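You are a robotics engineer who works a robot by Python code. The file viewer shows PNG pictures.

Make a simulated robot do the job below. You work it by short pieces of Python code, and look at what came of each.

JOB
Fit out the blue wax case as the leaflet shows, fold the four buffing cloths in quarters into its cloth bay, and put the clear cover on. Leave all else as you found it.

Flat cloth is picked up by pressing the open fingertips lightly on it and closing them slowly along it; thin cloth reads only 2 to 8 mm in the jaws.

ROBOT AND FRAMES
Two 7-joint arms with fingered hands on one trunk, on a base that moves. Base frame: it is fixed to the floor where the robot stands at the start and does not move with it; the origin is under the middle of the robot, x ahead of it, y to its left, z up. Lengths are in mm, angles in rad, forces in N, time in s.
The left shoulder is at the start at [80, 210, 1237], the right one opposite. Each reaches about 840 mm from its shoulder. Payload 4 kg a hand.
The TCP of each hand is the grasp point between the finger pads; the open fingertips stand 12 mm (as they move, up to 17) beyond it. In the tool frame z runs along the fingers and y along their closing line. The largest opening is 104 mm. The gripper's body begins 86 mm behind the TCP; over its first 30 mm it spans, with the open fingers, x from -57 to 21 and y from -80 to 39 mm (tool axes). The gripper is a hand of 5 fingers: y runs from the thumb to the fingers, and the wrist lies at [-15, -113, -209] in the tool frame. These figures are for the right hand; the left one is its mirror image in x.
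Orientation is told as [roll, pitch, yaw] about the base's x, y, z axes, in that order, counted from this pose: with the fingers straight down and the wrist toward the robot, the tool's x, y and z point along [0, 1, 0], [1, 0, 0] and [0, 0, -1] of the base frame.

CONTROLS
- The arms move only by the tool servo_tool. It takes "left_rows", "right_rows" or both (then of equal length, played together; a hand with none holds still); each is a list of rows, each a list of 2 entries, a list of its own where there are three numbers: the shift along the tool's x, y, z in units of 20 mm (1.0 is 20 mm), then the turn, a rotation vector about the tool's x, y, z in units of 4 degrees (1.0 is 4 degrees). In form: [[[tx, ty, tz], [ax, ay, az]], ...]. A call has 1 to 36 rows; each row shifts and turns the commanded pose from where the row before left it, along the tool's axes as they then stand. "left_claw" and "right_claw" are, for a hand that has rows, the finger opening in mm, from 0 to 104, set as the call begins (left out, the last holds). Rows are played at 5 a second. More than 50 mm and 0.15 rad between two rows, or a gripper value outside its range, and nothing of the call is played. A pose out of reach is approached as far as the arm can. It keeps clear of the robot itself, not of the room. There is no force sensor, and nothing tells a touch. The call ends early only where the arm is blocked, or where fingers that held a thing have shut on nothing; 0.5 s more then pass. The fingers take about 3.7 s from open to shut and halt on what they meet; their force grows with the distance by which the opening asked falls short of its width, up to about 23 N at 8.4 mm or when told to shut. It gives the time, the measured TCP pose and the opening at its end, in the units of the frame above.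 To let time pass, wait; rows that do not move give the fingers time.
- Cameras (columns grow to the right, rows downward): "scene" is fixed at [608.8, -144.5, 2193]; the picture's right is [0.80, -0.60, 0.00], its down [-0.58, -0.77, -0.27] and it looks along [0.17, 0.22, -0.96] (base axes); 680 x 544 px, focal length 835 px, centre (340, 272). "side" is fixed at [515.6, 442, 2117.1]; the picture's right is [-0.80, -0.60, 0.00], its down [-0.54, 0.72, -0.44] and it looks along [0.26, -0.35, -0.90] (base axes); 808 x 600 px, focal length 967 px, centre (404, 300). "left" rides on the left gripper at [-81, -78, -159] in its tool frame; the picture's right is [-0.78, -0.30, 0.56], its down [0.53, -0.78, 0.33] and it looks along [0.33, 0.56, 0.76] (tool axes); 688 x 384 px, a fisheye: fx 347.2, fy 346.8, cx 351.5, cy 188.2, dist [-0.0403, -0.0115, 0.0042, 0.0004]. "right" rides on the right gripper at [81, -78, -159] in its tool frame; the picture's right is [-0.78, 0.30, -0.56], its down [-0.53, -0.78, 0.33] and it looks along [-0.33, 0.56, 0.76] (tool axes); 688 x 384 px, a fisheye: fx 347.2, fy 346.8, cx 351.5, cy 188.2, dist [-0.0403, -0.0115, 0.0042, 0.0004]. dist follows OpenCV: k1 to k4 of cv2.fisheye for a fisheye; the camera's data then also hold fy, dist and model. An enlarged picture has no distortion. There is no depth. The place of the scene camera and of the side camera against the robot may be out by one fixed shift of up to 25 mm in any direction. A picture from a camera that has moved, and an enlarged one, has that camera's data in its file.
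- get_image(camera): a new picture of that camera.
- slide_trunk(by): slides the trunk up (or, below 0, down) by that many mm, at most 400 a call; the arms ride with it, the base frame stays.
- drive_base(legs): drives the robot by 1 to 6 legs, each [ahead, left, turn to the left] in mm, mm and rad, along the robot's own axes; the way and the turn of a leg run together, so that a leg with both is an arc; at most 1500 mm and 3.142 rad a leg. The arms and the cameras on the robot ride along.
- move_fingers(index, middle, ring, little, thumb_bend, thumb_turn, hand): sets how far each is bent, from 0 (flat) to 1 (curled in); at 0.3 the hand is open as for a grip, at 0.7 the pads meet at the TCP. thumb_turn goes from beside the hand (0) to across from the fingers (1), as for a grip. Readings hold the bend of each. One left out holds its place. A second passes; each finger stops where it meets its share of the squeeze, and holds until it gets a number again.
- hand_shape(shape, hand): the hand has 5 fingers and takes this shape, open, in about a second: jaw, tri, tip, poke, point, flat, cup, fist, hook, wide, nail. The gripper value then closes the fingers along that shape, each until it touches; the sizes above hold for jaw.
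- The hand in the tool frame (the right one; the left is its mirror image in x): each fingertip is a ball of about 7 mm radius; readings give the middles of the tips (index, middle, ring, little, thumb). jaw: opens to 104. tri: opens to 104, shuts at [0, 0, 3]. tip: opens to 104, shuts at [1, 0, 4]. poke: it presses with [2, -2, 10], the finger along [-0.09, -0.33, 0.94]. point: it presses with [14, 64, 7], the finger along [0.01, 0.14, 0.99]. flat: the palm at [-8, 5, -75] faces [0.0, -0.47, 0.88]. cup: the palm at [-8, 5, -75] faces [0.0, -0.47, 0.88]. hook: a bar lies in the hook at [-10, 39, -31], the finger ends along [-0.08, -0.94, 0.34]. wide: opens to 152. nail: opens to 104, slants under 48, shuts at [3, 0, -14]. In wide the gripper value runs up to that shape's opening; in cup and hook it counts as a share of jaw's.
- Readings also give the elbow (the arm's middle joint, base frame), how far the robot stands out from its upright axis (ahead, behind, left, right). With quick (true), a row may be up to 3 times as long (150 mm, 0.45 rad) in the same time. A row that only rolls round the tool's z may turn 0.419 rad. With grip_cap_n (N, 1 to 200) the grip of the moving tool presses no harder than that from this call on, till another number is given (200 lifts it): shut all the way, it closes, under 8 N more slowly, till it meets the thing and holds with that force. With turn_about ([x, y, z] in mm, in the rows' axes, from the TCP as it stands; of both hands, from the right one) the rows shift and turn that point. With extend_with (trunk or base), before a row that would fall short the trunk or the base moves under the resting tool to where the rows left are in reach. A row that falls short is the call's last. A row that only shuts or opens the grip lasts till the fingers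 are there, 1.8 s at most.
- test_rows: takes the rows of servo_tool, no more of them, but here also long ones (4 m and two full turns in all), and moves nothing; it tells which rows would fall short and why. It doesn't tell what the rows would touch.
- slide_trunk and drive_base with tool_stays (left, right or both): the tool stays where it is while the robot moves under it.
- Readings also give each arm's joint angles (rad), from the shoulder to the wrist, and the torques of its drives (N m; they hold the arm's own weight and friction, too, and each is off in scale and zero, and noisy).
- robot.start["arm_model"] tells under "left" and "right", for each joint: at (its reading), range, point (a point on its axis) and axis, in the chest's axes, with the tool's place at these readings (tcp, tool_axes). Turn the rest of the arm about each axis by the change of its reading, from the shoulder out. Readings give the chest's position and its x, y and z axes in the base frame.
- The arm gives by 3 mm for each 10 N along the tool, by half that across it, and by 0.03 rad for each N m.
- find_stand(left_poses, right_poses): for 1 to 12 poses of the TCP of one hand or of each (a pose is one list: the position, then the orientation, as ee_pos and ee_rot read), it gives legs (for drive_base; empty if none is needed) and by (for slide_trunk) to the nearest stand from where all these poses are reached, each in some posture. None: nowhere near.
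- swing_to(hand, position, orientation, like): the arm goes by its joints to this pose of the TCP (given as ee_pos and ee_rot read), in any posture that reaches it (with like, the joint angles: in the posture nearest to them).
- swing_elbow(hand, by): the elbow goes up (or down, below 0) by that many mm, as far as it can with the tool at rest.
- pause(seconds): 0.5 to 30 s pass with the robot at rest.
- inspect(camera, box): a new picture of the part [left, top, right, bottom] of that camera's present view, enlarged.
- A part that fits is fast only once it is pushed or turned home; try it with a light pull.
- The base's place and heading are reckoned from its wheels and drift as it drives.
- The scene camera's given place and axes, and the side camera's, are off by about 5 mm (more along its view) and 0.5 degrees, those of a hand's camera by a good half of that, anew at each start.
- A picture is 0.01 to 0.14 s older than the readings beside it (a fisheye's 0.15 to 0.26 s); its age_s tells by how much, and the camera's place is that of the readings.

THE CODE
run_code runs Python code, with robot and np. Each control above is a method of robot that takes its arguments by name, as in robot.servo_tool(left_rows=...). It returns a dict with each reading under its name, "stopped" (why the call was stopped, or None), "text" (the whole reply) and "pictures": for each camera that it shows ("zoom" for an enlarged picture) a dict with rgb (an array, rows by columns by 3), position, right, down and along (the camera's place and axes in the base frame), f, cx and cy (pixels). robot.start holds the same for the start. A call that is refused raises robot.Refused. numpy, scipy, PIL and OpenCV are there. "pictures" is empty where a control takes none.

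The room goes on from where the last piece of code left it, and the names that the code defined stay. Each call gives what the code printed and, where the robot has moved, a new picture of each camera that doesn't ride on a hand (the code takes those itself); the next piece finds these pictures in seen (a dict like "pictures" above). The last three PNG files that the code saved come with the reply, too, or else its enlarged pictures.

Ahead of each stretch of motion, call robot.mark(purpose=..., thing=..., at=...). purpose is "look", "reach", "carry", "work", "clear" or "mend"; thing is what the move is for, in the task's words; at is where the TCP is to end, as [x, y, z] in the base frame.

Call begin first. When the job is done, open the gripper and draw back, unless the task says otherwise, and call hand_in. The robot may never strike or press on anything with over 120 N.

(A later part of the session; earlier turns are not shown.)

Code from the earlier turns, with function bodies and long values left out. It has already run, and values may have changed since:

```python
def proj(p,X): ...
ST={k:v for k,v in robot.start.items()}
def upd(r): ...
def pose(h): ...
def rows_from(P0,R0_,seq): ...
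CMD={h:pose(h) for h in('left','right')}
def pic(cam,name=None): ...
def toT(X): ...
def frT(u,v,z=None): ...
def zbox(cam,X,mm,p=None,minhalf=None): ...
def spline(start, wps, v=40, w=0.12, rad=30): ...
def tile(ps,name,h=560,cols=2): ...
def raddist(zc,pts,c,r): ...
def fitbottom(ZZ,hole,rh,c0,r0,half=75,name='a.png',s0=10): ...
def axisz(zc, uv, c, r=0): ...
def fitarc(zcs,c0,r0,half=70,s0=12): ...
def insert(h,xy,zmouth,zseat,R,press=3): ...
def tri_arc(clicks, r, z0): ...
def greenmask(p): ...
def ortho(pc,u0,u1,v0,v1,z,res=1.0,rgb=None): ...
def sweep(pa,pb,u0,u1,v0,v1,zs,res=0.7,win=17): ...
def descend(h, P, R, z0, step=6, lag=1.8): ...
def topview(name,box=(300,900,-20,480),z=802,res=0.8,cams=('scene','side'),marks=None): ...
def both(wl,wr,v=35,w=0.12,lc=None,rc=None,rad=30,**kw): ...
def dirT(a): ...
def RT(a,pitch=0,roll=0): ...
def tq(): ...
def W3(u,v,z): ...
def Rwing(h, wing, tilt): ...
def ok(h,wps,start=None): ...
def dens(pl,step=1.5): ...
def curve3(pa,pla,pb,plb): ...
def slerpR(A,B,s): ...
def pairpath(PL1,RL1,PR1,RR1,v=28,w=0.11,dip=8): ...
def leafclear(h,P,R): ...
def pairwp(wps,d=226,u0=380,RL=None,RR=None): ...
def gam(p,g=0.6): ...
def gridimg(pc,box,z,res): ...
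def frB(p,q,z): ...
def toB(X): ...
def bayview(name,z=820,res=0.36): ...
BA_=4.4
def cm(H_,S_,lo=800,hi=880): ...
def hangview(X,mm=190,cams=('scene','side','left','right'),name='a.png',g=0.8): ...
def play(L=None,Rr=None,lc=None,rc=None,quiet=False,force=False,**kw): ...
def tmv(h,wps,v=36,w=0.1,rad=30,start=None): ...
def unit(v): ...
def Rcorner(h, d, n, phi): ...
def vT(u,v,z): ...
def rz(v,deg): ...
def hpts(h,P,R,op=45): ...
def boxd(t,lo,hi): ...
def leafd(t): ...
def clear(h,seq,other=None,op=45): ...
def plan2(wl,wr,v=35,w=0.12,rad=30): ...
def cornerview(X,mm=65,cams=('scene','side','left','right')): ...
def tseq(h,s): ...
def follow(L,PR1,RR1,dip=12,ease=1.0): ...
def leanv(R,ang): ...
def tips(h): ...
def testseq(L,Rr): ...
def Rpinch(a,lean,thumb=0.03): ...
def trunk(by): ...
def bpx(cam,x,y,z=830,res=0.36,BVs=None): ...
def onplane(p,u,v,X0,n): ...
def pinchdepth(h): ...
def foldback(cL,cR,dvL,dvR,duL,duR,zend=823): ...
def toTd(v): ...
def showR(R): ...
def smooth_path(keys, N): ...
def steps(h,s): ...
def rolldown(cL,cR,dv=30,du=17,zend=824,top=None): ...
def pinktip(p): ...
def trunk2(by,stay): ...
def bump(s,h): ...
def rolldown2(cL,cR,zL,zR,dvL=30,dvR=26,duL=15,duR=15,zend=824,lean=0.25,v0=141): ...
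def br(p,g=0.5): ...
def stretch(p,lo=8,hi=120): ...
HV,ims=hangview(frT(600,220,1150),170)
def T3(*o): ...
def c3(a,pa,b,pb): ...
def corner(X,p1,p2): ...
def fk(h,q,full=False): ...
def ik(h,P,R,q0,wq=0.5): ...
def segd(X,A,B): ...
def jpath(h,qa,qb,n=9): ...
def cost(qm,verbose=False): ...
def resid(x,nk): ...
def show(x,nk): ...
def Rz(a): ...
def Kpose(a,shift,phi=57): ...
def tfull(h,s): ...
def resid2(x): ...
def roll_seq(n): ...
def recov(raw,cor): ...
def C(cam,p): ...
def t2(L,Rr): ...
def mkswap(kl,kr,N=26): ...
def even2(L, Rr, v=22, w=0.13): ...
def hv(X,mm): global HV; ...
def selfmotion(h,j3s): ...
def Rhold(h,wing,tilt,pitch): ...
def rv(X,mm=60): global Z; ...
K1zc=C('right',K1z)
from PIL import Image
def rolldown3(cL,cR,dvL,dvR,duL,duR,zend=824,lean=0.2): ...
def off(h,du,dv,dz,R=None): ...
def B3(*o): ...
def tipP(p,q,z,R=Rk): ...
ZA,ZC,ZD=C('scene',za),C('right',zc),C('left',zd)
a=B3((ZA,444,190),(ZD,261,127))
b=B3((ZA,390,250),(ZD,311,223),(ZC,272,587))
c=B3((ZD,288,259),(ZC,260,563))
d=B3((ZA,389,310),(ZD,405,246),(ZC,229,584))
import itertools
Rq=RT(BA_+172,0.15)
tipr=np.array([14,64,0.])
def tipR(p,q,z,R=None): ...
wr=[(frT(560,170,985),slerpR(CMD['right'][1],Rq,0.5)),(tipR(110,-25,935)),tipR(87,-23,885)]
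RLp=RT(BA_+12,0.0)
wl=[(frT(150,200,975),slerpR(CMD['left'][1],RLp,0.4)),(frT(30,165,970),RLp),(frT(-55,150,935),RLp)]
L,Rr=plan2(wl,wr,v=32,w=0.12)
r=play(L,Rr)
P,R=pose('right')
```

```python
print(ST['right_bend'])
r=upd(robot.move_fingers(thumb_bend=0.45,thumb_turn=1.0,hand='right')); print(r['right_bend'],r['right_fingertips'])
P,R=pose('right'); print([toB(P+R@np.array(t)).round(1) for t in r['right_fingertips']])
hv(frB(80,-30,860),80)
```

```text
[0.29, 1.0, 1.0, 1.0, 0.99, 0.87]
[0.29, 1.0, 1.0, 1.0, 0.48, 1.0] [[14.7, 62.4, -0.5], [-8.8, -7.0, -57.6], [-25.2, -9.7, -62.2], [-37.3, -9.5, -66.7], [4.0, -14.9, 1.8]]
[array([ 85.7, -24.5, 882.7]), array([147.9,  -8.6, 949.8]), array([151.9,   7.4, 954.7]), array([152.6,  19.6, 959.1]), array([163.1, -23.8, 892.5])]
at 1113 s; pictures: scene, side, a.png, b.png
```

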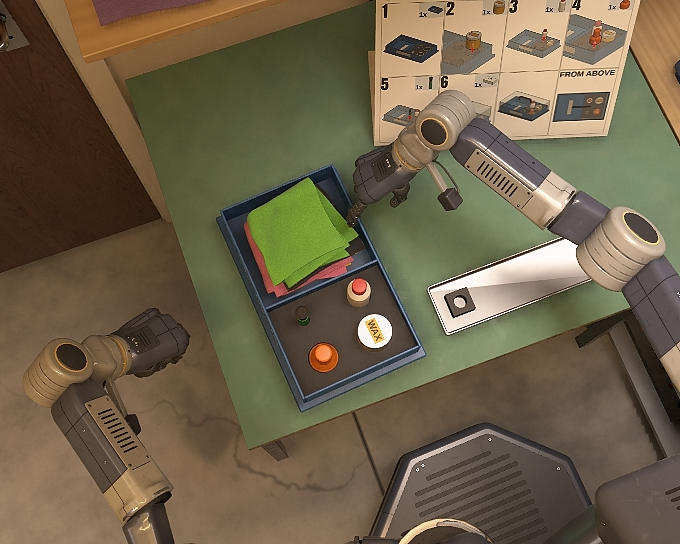

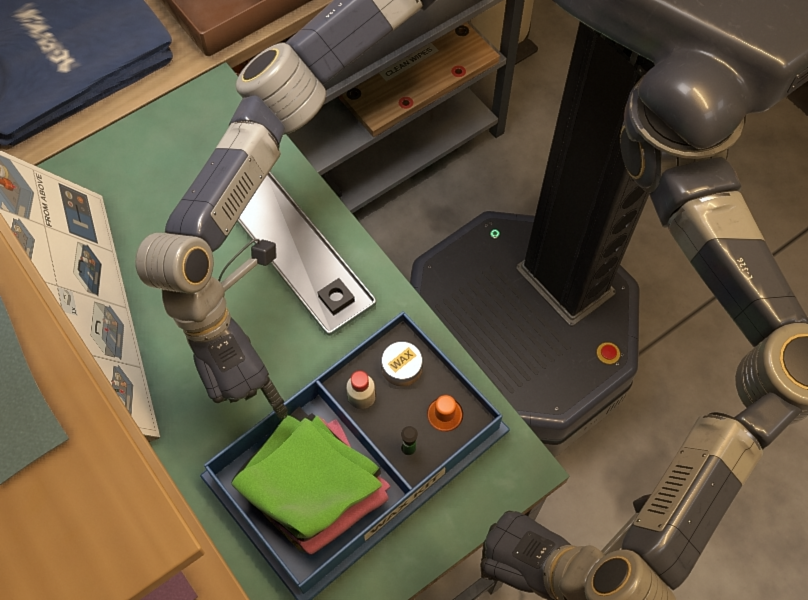

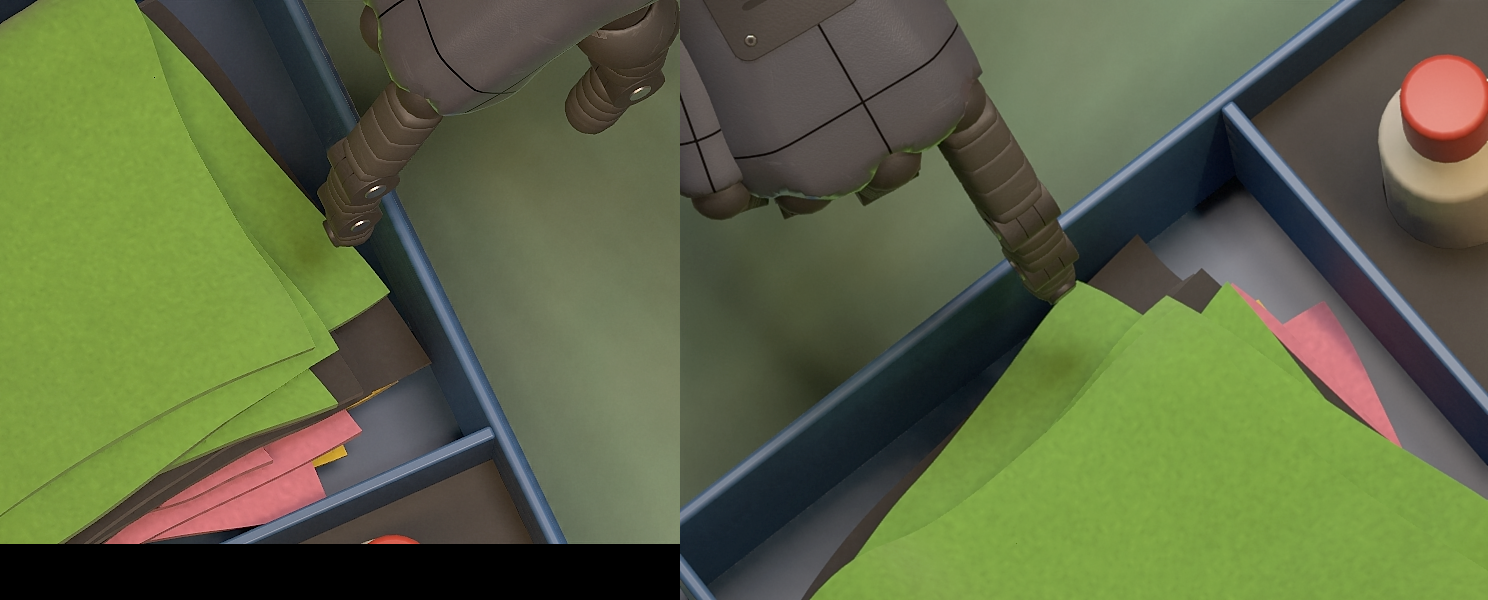

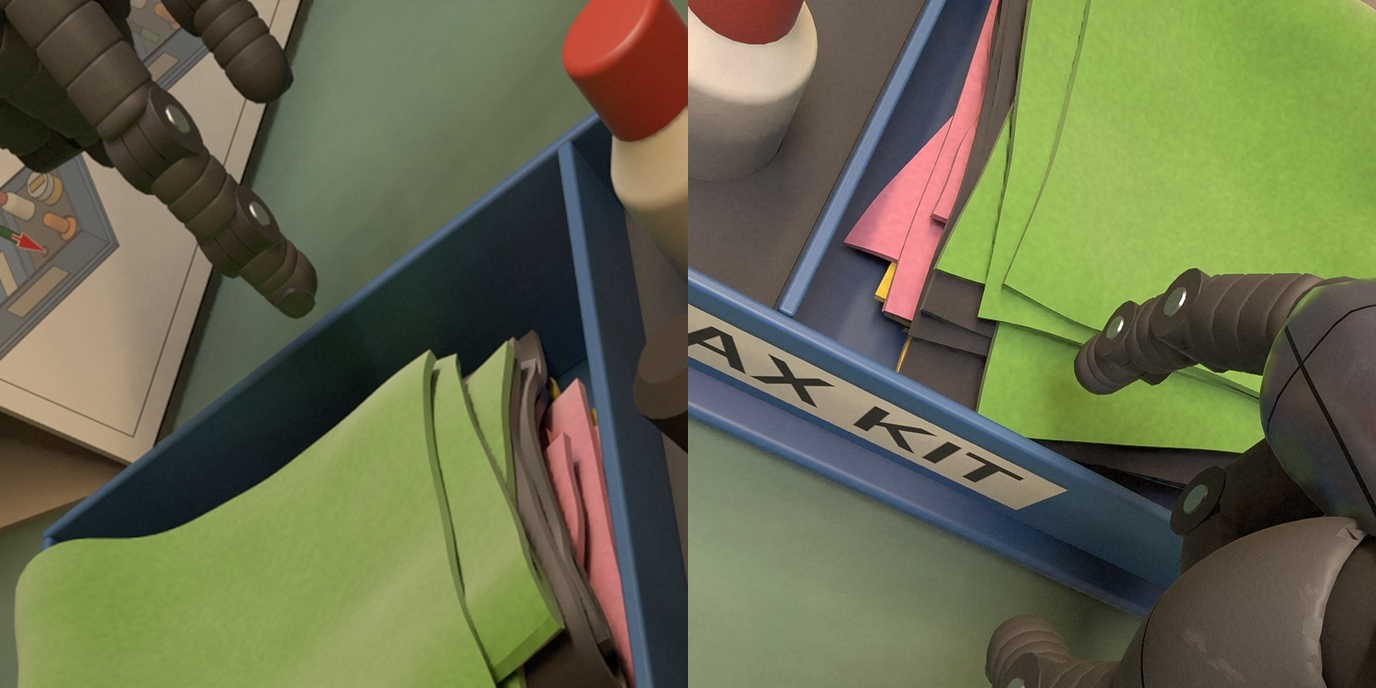

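```python
tipr=np.array([14.7,62.4,-0.5])
P,R=pose('right'); tp=P+R@tipr
print({c:np.round(proj(HV[c],tp),0) for c in HV})
errR=toB(tp)-toB(CMD['right'][0]+CMD['right'][1]@tipr); print(errR)
def tipR(p,q,z): return (frB(p-errR[0],q-errR[1],z)-Rq@tipr,Rq)
def tiplog():
    P,R=pose('right'); t=np.array(ST['right_fingertips'][0]); print('tip',toB(P+R@t).round(1),'rigid',toB(P+R@tipr).round(1),'cmd',toB(CMD['right'][0]+CMD['right'][1]@tipr).round(1),t,ST['right_joint torques'])
tiplog()
robot.mark(purpose='work',thing='green buffing cloth',at=list(tipR(77,-43,830)[0]))
r=play(None,[tipR(84.5,-23,z) for z in (874,862,851,842,836,833)],quiet=True); tiplog()
z1=zbox('right',frB(82,-35,835),36); z2=zbox('scene',frB(82,-35,835),45); ZC=C('right',z1); ZA=C('scene',z2)
Image.fromarray(np.hstack([np.pad(gam(z2,0.7),((0,144),(0,0),(0,0))),gam(z1,0.6)])).save('a.png')
```

```text
{'scene': array([353., 224.]), 'side': array([367., 271.]), 'left': array([295., 281.]), 'right': array([412., 368.])}
[-2.71 -0.61 -3.02]
tip [ 85.7 -24.5 882.7] rigid [ 85.7 -24.5 882.7] cmd [ 88.4 -23.9 885.7] [14.7 62.4 -0.5] [-0.49, 22.31, 2.65, 5.95, 0.53, 0.33, 0.1]
tip [ 84.9 -24.1 830.3] rigid [ 84.9 -24.1 830.3] cmd [ 87.2 -22.4 833. ] [14.7 62.4 -0.5] [-0.25, 22.03, 2.06, 6.32, 0.49, 0.29, 0.1]
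at 1115 s; pictures: scene, side, a.png
```

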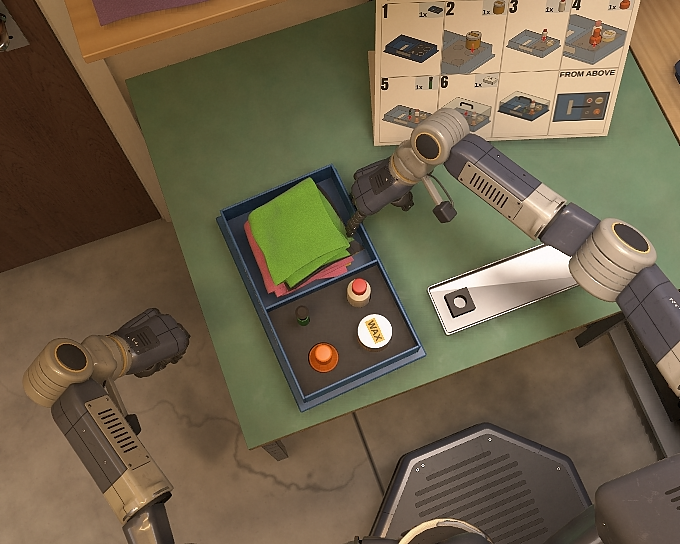

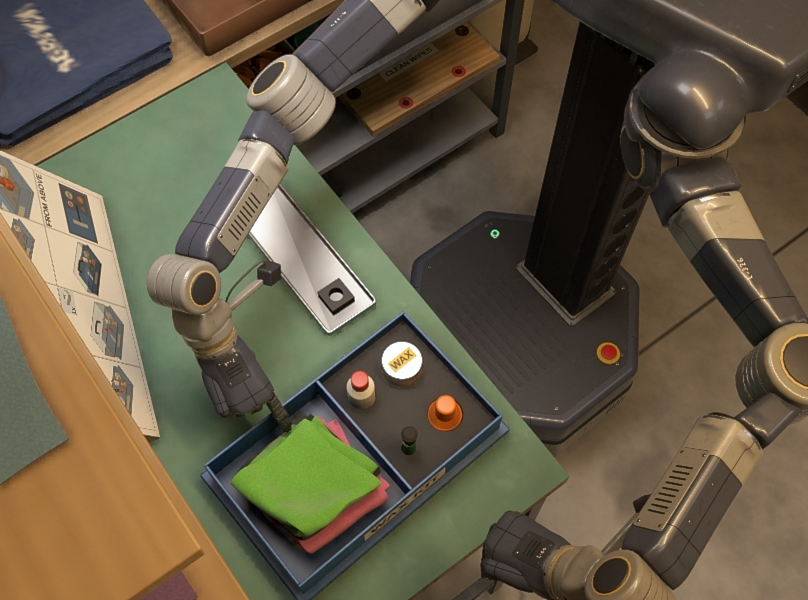

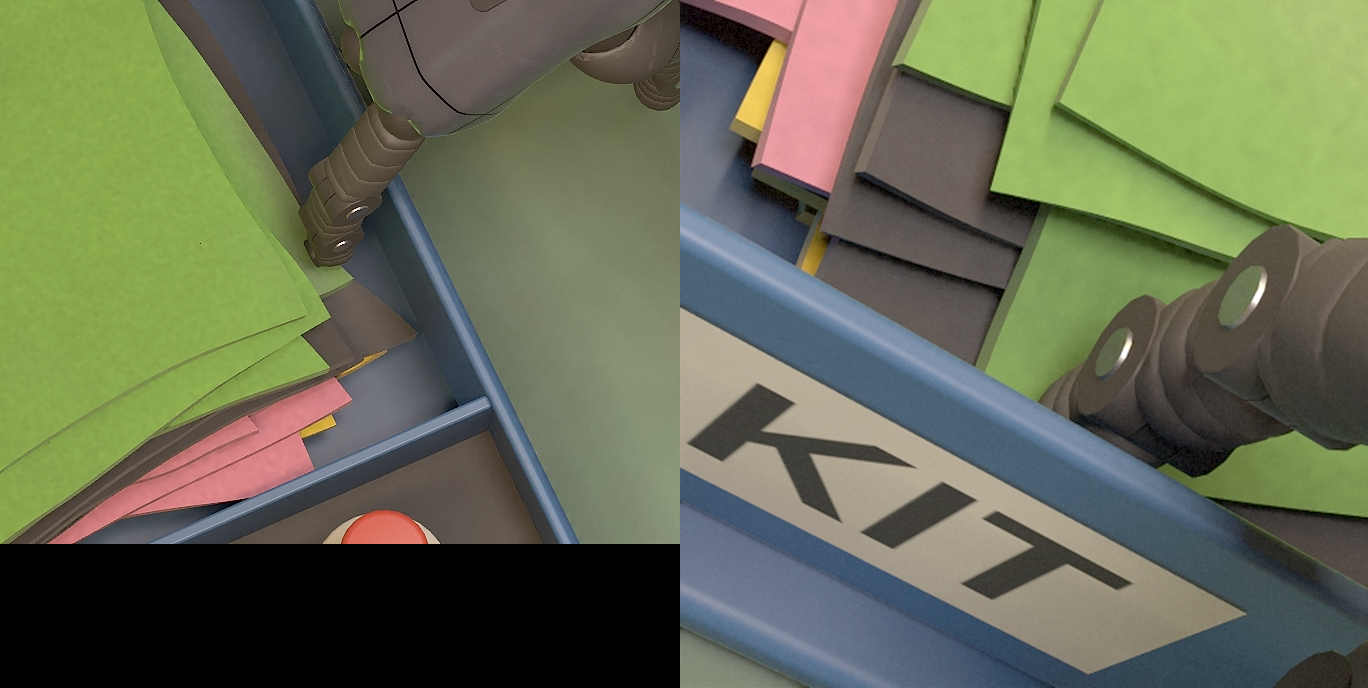

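```python
r=play(None,[tipR(*x) for x in ((82,-24.5,832.5),(80,-28,832.5),(79,-32,832.5),(78,-36,833))],quiet=True); tiplog()
z1=zbox('right',frB(82,-35,835),36); z2=zbox('scene',frB(82,-35,835),45); ZC=C('right',z1); ZA=C('scene',z2)
Image.fromarray(np.hstack([np.pad(gam(z2,0.7),((0,144),(0,0),(0,0))),gam(z1,0.6)])).save('a.png')
```

```text
tip [ 77.9 -35.9 829. ] rigid [ 78.3 -36.7 830. ] cmd [ 80.7 -35.4 833. ] [14.  63.   0.4] [-1.04, 21.71, 2.64, 5.56, 0.49, 0.16, 0.11]
at 1116 s; pictures: scene, side, a.png
```

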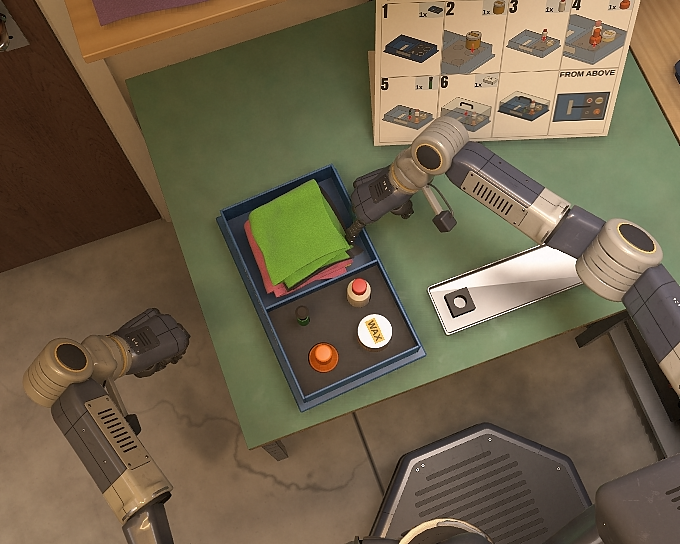

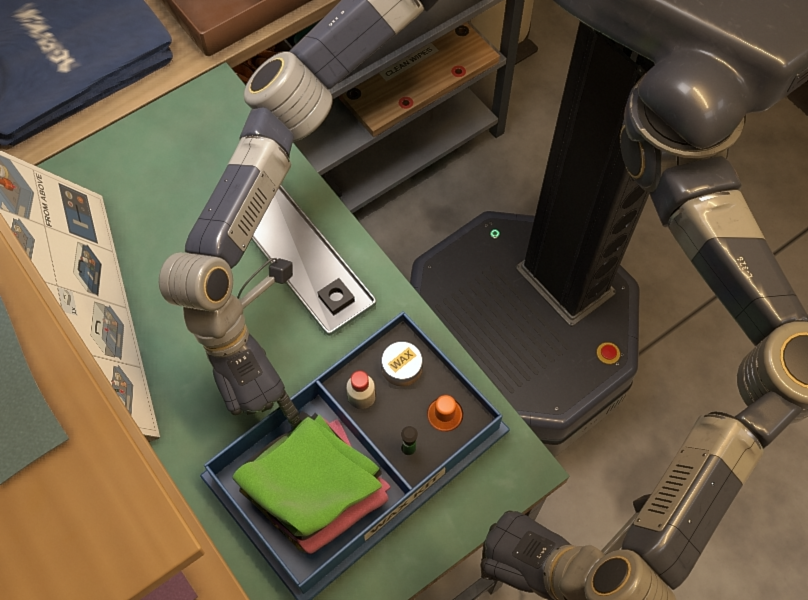

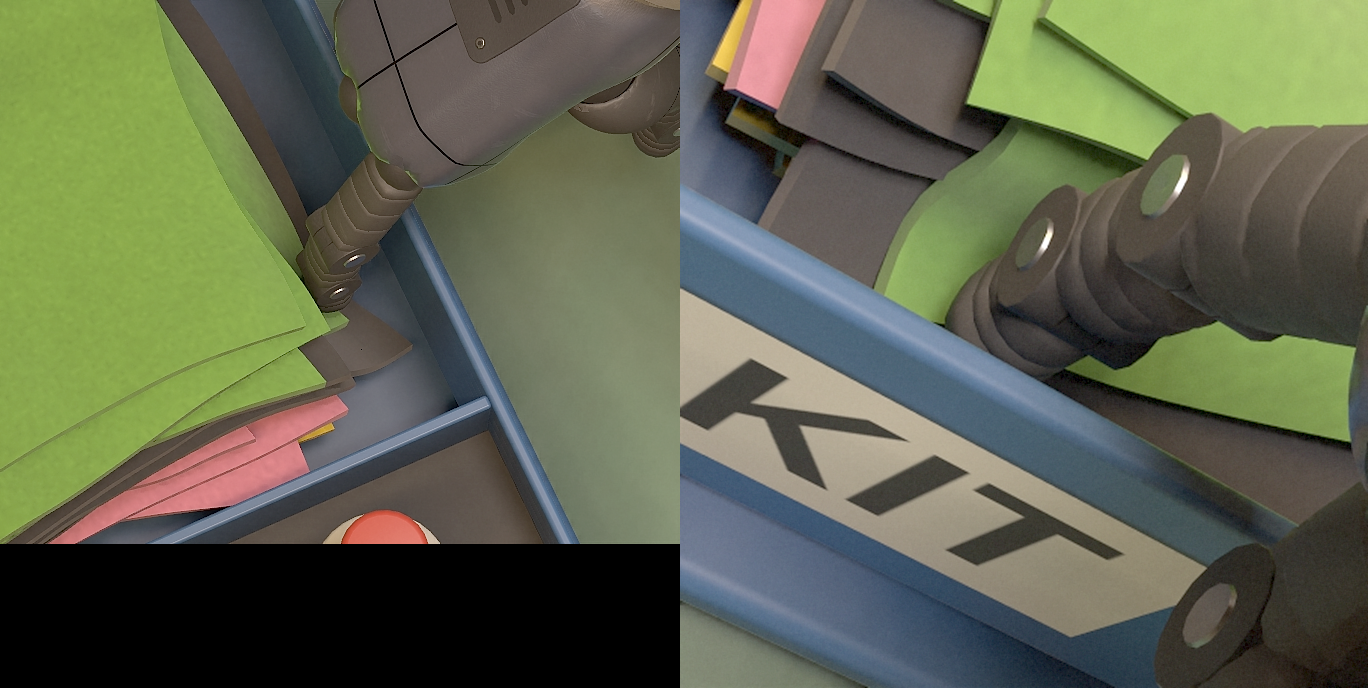

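```python
r=play(None,[tipR(*x) for x in ((77.5,-39.5,834),(77.5,-43,835.5),(78,-46,837.5))],quiet=True); tiplog()
z1=zbox('right',frB(78,-45,835),36); z2=zbox('scene',frB(82,-35,835),45); ZC=C('right',z1); ZA=C('scene',z2)
Image.fromarray(np.hstack([np.pad(gam(z2,0.7),((0,144),(0,0),(0,0))),gam(z1,0.6)])).save('a.png')
```

```text
tip [ 77.3 -46.5 834.1] rigid [ 77.7 -47.2 835.1] cmd [ 80.7 -45.4 837.5] [14.  63.   0.4] [-0.14, 20.91, 2.77, 6.3, 0.43, 0.22, 0.08]
at 1117 s; pictures: scene, side, a.png
```

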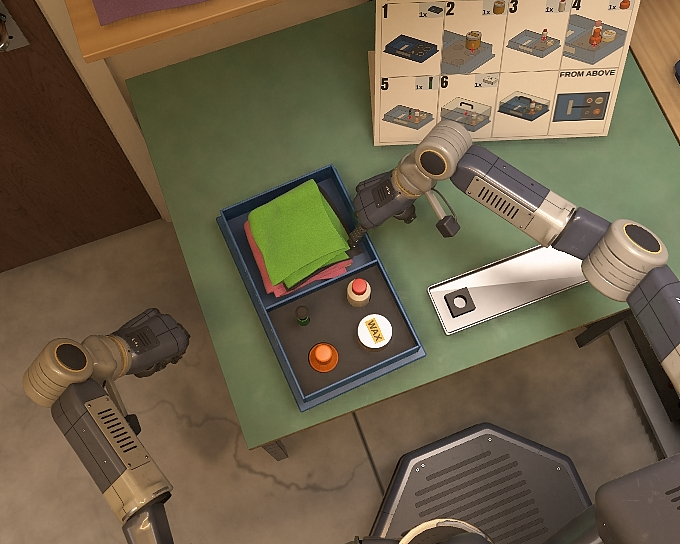

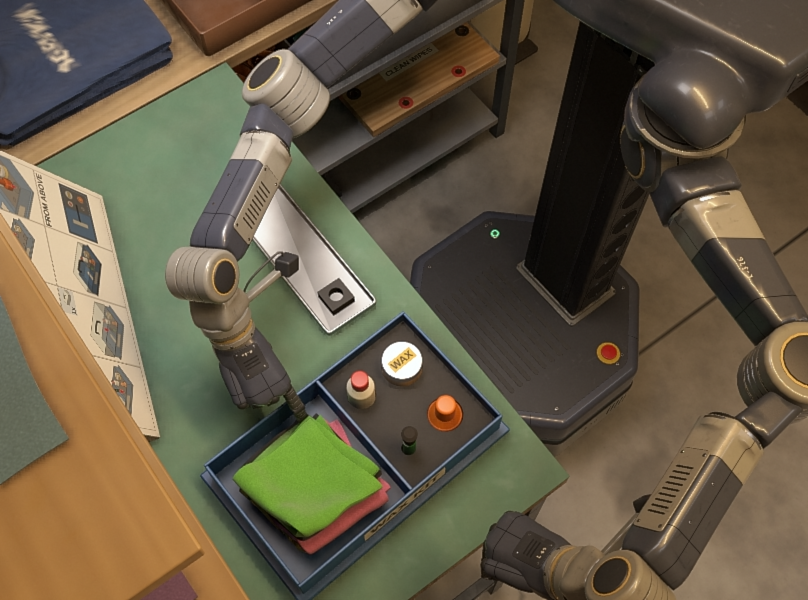

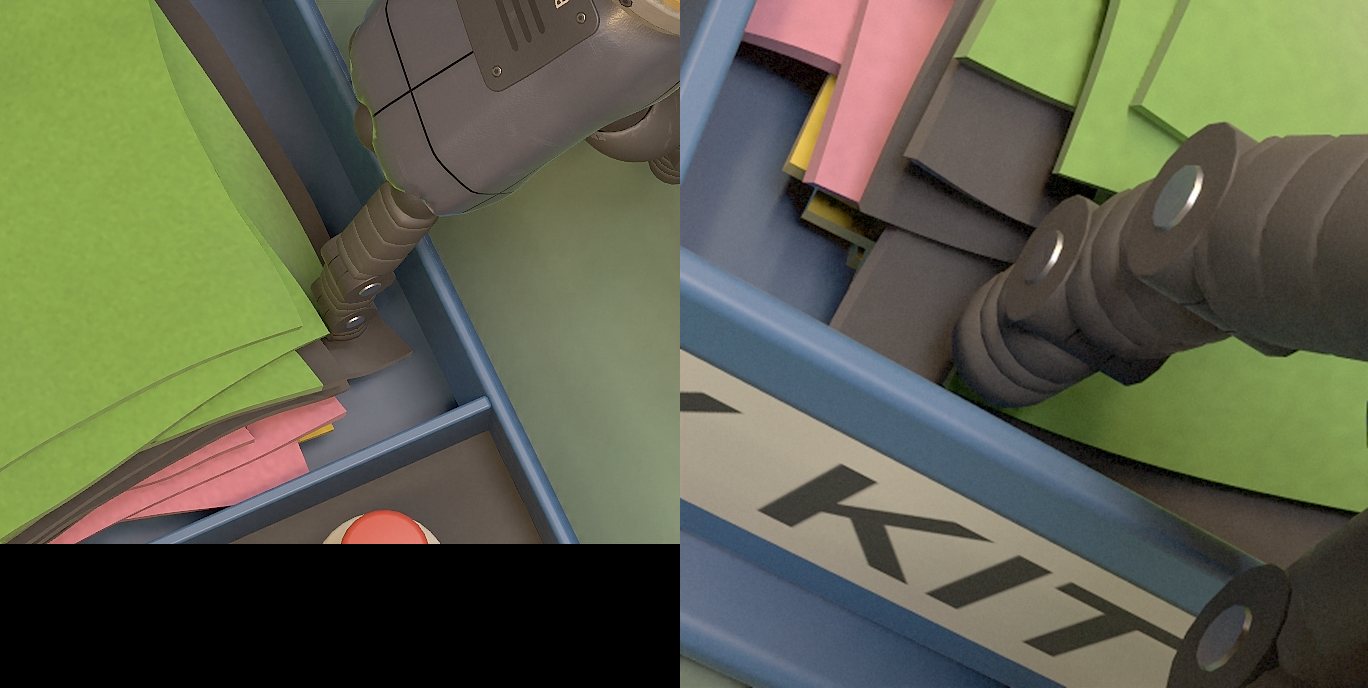

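```python
robot.mark(purpose='clear',thing='green buffing cloth',at=list(tipR(90,-48,905)[0]))
r=play(None,[tipR(*x) for x in ((81,-46,841),(84,-46,850),(85,-46,865),(87,-47,885),(90,-48,905))],quiet=True); tiplog()
X=frB(65,-50,848)
za=zbox('scene',X,45); zb=zbox('side',X,45); zc=zbox('right',X,45); zd=zbox('left',X,50)
ZA,ZB,ZC,ZD=C('scene',za),C('side',zb),C('right',zc),C('left',zd)
Image.fromarray(np.hstack([np.pad(gam(za,0.7),((0,56),(0,0),(0,0))),gam(zb,0.7)])).save('a.png')
Image.fromarray(np.hstack([gam(zd,0.7),gam(zc,0.7)])).save('b.png')
```

```text
tip [ 90.1 -48.  901.6] rigid [ 90.4 -48.7 902.6] cmd [ 92.7 -47.4 905. ] [14.  63.   0.4] [-0.5, 20.65, 3.27, 5.55, 0.45, 0.26, 0.08]
at 1118 s; pictures: scene, side, a.png, b.png
```

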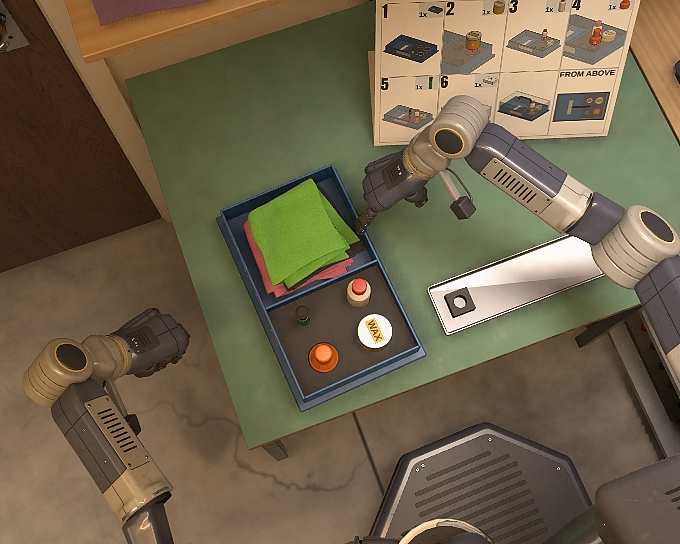

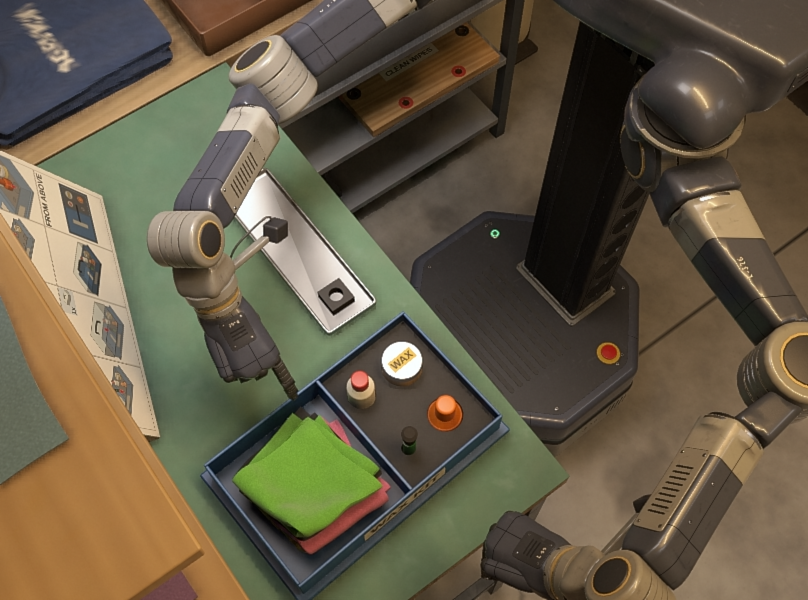

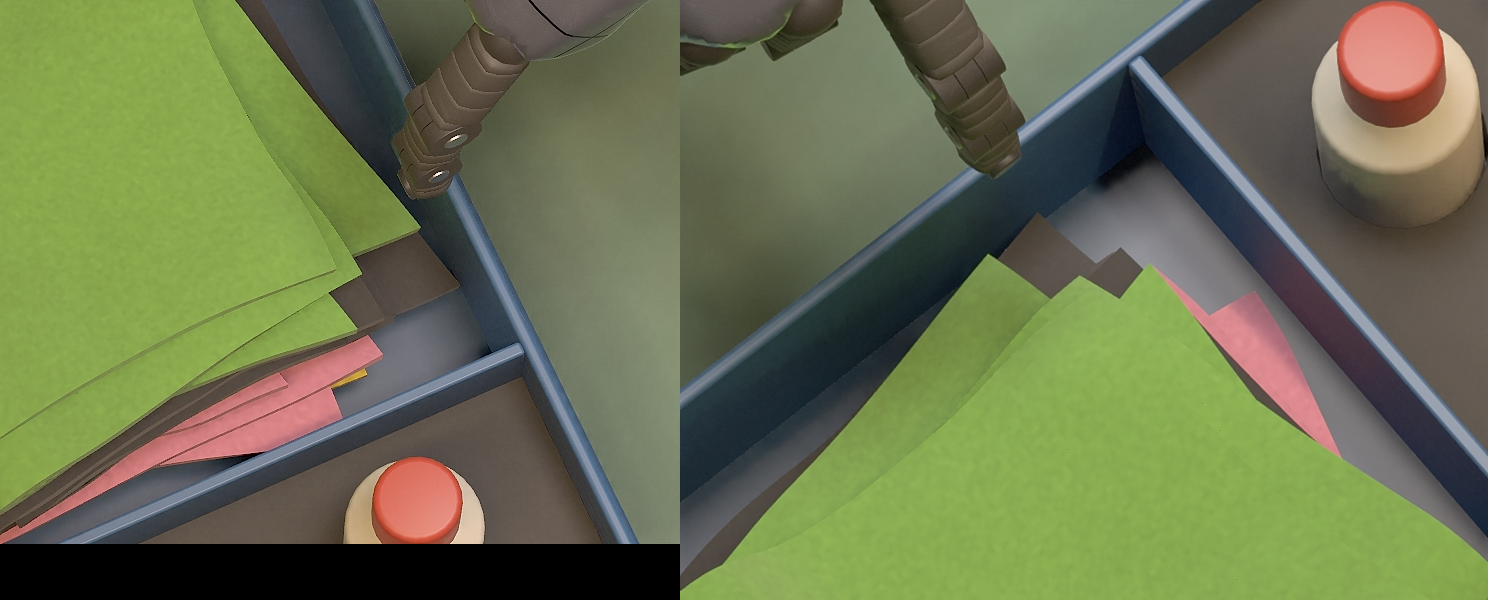

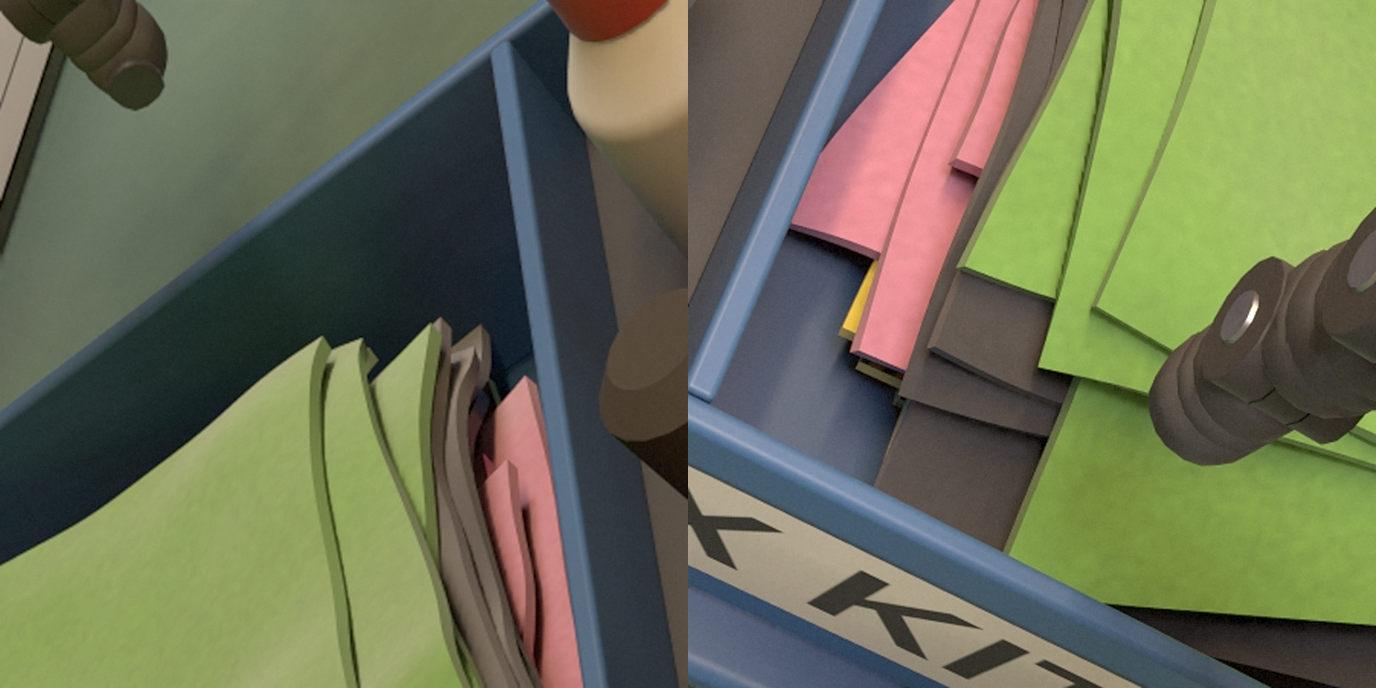

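```python
a=B3((ZA,420,230),(ZB,308,254))
b=B3((ZA,362,273),(ZB,401,276),(ZC,351,367),(ZD,360,338))
c=B3((ZA,335,269),(ZC,406,307),(ZD,321,337))
d=B3((ZA,358,330),(ZB,471,265),(ZC,272,266),(ZD,432,323))
print({n1+n2:round(float(np.linalg.norm(x-y)),1) for (n1,x),(n2,y) in itertools.combinations(zip('abcd',(a,b,c,d)),2)})
print('grey'); e=B3((ZA,459,286),(ZB,358,212)); f=B3((ZA,387,320),(ZB,440,248),(ZC,241,346)); print(np.linalg.norm(e-f))
print('pink'); g=B3((ZA,382,356),(ZC,164,350)); h=B3((ZA,288,386),(ZC,263,164)); i_=B3((ZB,574,292),(ZC,102,226)); print(np.linalg.norm(g-h),np.linalg.norm(g-i_),np.linalg.norm(h-i_))
```

```text
[ 93.1 -42.1 833.7] [0.4 0.4]
[ 69.  -52.1 852.5] [0.6 0.2 0.4 0.4]
[ 61.7 -50.3 861. ] [0.4 0.1 0.3]
[ 61.1 -66.5 851.8] [0.7 0.4 0.4 0.2]
{'ab': 32.1, 'ac': 42.4, 'ad': 44.1, 'bc': 11.4, 'bd': 16.4, 'cd': 18.6}
grey
[ 97.8 -58.8 822.4] [0.2 0.2]
[ 70.7 -65.1 845.6] [0.9 0.8 0.6]
36.17461391892977
pink
[ 67.8 -70.7 829.4] [0.1 0.1]
[ 38.9 -69.7 838. ] [0.2 0.2]
[ 50.4 -84.5 820.8] [0.6 0.6]
30.209483325308838 23.825326522729252 25.398118219839077
at 1118 s; pictures: none, as the robot has not moved
```

```python
print(ST['right_joint angles'], toT(np.array(ST['right_elbow'])))
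HC=np.array([1242.,-426.]); aC=-5.0
def sweep(pts): return [(frT(u,v,z),RT(a,p)) for u,v,z,a,p in pts]
for pitch in (0,-0.15,-0.3):
    w=sweep([(500,200,1000,145,0.05),(750,110,1030,95,0),(1000,-130,1040,40,pitch/2),(1190,-390,1020,0,pitch),(1242,-426,985,aC,pitch),(1242,-426,938,aC,pitch)])
    s=spline(CMD['right'],w,48,0.14,60); print(len(s))
    t=robot.test_rows(right_rows=rows_from(*CMD['right'],s[:36]))['text']; print(pitch,t[:700])
```

```text
[0.002, 1.281, -0.932, 0.759, 1.279, -1.445, -0.88] [ 617.82   42.33 1070.  ]
28
0 every row is in reach
right fingertips at the last pose, as now bent (base frame): [[1666.0, -750.0, 940.0], [1594.0, -746.0, 998.0], [1585.0, -760.0, 1003.0], [1581.0, -771.0, 1007.0], [1565.0, -726.0, 937.0]]
28
-0.15 every row is in reach
right fingertips at the last pose, as now bent (base frame): [[1666.0, -749.0, 950.0], [1586.0, -743.0, 997.0], [1576.0, -756.0, 1001.0], [1572.0, -767.0, 1005.0], [1566.0, -726.0, 931.0]]
28
-0.3 every row is in reach
right fingertips at the last pose, as now bent (base frame): [[1664.0, -749.0, 959.0], [1578.0, -740.0, 994.0], [1568.0, -753.0, 998.0], [1563.0, -764.0, 1002.0], [1568.0, -727.0, 925.0]]
at 1118 s; pictures: scene, side
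```

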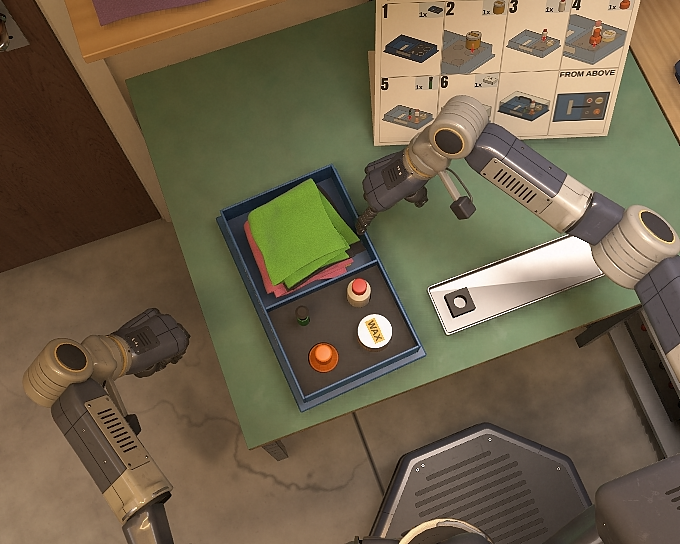

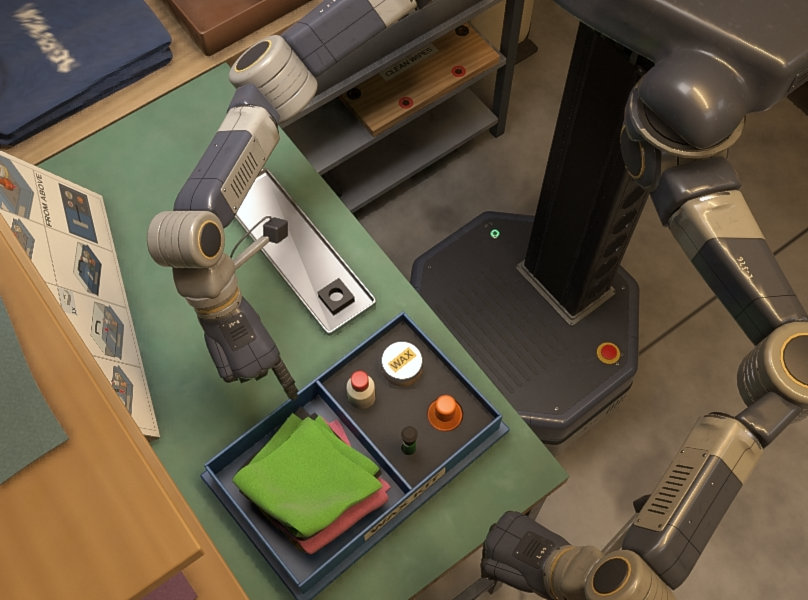

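```python
w=sweep([(500,200,1000,145,0.05),(750,110,1030,95,0),(1000,-130,1040,40,0),(1190,-390,1020,0,0),(1242,-426,985,aC,0),(1242,-426,938,aC,0)])
s=spline(CMD['right'],w,48,0.14,60)
q=np.array(ST['right_joint angles'])
for i,(P,R) in enumerate(s):
    q,e=ik('right',P,R,q)
    if i%3==0 or i==len(s)-1:
        J=fk('right',q,True)[2]; print(i,toT(P).round(0),q.round(2),round(e,1),'elbow',toT(J[3]).round(0),'wrist',toT(J[5]).round(0))
Image.fromarray(gam(K1zc,0.7)).save('a.png')
```

```text
0 [373. 254. 925.] [ 0.1   1.25 -0.93  0.91  1.26 -1.46 -0.77] 0.0 elbow [ 643.   37. 1060.] wrist [ 458.  257. 1148.]
3 [481. 208. 987.] [ 0.49  1.13 -0.86  1.49  1.16 -1.6  -0.3 ] 0.0 elbow [ 740.  -11. 1028.] wrist [ 575.  169. 1203.]
6 [ 597.  165. 1012.] [ 0.82  1.04 -0.79  1.81  1.08 -1.75 -0.03] 0.0 elbow [ 796.  -74. 1004.] wrist [ 670.   86. 1224.]
9 [ 714.  122. 1026.] [ 1.11  0.98 -0.68  1.95  1.01 -1.87  0.08] 0.0 elbow [ 826. -138.  989.] wrist [ 751.   16. 1236.]
12 [ 821.   42. 1033.] [ 1.41  0.93 -0.56  2.05  0.96 -2.    0.11] 0.0 elbow [ 836. -209.  975.] wrist [ 815.  -72. 1242.]
15 [ 922.  -55. 1037.] [ 1.76  0.94 -0.53  2.01  0.93 -2.01  0.08] 0.0 elbow [ 836. -287.  977.] wrist [ 873. -159. 1246.]
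18 [1020. -158. 1038.] [ 1.87  0.94 -0.35  1.81  0.7  -2.   -0.06] 0.0 elbow [ 829. -309.  976.] wrist [ 936. -236. 1247.]
21 [1103. -270. 1029.] [ 1.87  0.98 -0.1   1.53  0.4  -1.89 -0.26] 0.0 elbow [ 838. -306.  985.] wrist [1000. -320. 1238.]
24 [1188. -381. 1015.] [ 1.87  1.15  0.11  1.07  0.11 -1.61 -0.32] 0.0 elbow [ 865. -310. 1028.] wrist [1075. -398. 1224.]
27 [1242. -426.  938.] [ 1.87  1.21  0.26  0.67 -0.04 -1.25 -0.35] 0.0 elbow [ 873. -308. 1044.] wrist [1128. -431. 1147.]
at 1118 s; pictures: a.png
```

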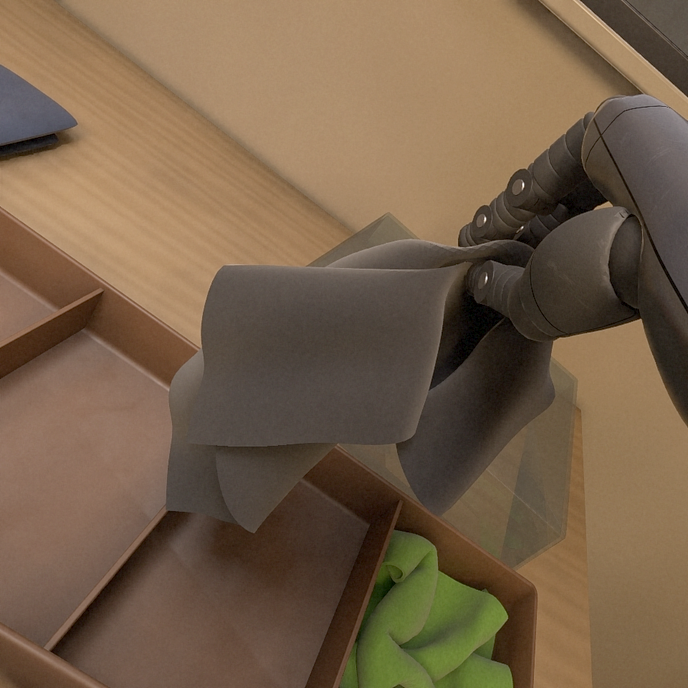

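```python
robot.mark(purpose='reach',thing='clear cover',at=list(frT(1242,-426,938)))
trunk(130)
r=upd(robot.hand_shape(shape='tri',hand='right'))
print(toT(CMD['right'][0]),toT(CMD['left'][0]))
w=sweep([(520,200,1040,145,0.05),(780,130,1040,92,0),(1020,-90,1040,42,0),(1170,-345,1030,4,0)])
s=spline(CMD['right'],w,46,0.14,60); print(len(s),tseq('right',s),clear('right',s,op=60))
q=np.array(ST['right_joint angles'])
for i,(P,R) in enumerate(s+[(frT(1242,-426,985),RT(aC)),(frT(1242,-426,938),RT(aC))]):
    q,e=ik('right',P,R,q)
    if i%3==0 or i>=len(s)-1:
        J=fk('right',q,True)[2]; print(i,toT(P).round(0),q.round(2),round(e,1),'elbow',toT(J[3]).round(0),'wrist',toT(J[5]).round(0))
```

```text
trunk None [822.4, -407.3, 1294.7] [array([ 1. ,  0.4, -1.5]), array([-3.1, -0.7, -3.2])]
[ 353.64  262.66 1043.83] [ -55.  150. 1065.]
26 ok {'shelf': 106}
0 [ 375.  254. 1043.] [ 0.12  1.24 -0.97  0.92  1.28 -1.43 -0.77] 0.0 elbow [ 648.   36. 1187.] wrist [ 460.  257. 1266.]
3 [ 494.  210. 1041.] [ 0.58  0.99 -0.98  1.48  1.11 -1.47 -0.41] 0.0 elbow [ 749.  -42. 1121.] wrist [ 588.  172. 1257.]
6 [ 609.  176. 1040.] [ 0.95  0.81 -0.97  1.76  0.94 -1.54 -0.24] 0.0 elbow [ 784. -126. 1081.] wrist [ 684.   99. 1253.]
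9 [ 723.  145. 1040.] [ 1.23  0.7  -0.91  1.87  0.81 -1.59 -0.16] 0.0 elbow [ 785. -189. 1058.] wrist [ 763.   41. 1250.]
12 [ 830.   84. 1040.] [ 1.5   0.61 -0.83  1.93  0.7  -1.64 -0.14] 0.0 elbow [ 769. -240. 1042.] wrist [ 828.  -31. 1249.]
15 [ 928.   -6. 1040.] [ 1.75  0.57 -0.72  1.92  0.64 -1.67 -0.17] 0.0 elbow [ 754. -276. 1035.] wrist [ 887. -112. 1249.]
18 [1023. -101. 1039.] [ 1.87  0.61 -0.56  1.78  0.55 -1.64 -0.17] 0.0 elbow [ 758. -293. 1040.] wrist [ 946. -186. 1249.]
21 [1092. -212. 1035.] [ 1.87  0.66 -0.26  1.59  0.41 -1.61 -0.28] 0.0 elbow [ 769. -290. 1046.] wrist [ 994. -272. 1244.]
24 [1159. -326. 1031.] [ 1.87  0.81 -0.02  1.28  0.23 -1.48 -0.31] 0.0 elbow [ 804. -295. 1074.] wrist [1048. -354. 1240.]
25 [1170. -345. 1030.] [ 1.87  0.85  0.01  1.21  0.2  -1.44 -0.31] 0.0 elbow [ 812. -297. 1082.] wrist [1058. -368. 1239.]
26 [1242. -426.  985.] [ 1.87  1.11  0.29  0.59 -0.03 -1.07 -0.39] 0.0 elbow [ 860. -304. 1144.] wrist [1128. -431. 1194.]
27 [1242. -426.  938.] [ 1.87  1.08  0.35  0.48 -0.06 -0.94 -0.42] 0.0 elbow [ 856. -302. 1138.] wrist [1128. -431. 1147.]
at 1122 s; pictures: scene, side
```

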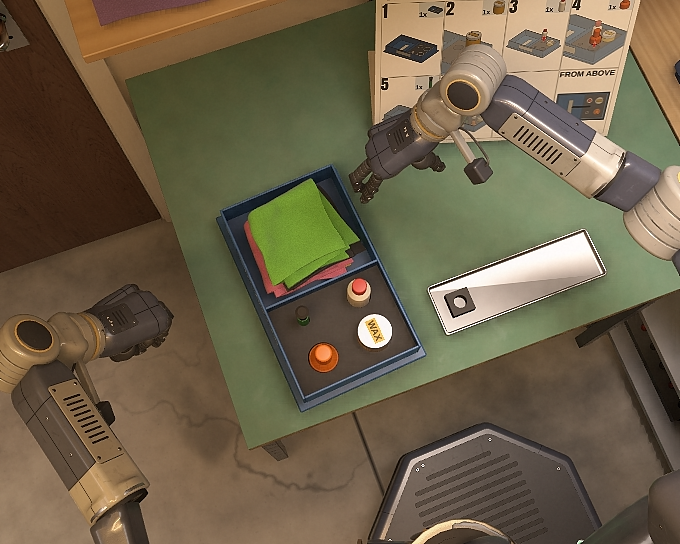

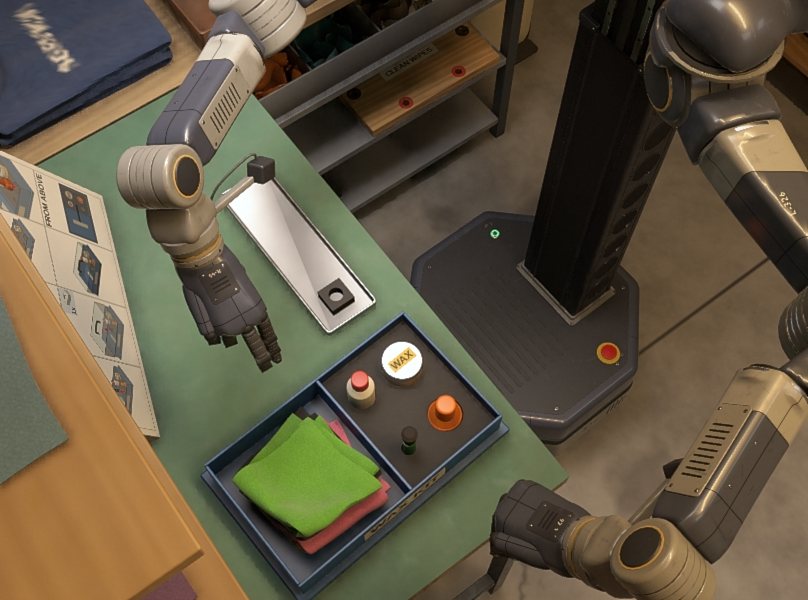

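```python
r=play(None,s,rc=56)
print(ST['right_joint angles'],toT(np.array(ST['right_elbow'])),ST['chest position'])
p=pic('right'); H1=C('right',p)
z_=zbox('right',frT(1242,-426,890),230); H1z=C('right',z_)
z2=zbox('right',frT(1242,-426,925),85); H1h=C('right',z2)
Image.fromarray(gam(p,0.7)).save('a.png'); Image.fromarray(np.hstack([gam(z_,0.7),gam(z2,0.7)])).save('b.png')
```

```text
t 1127.4 stopped: None
  right [1558.2 -642.8 1033.3] [-0.007, -0.002, -0.209] grip 56.3
[1.658, 0.878, 0.368, 1.216, -0.01, -1.461, -0.468] [ 828.35 -247.64 1090.  ] [823.9, -410.1, 1296.4]
at 1127 s; pictures: scene, side, a.png, b.png
```

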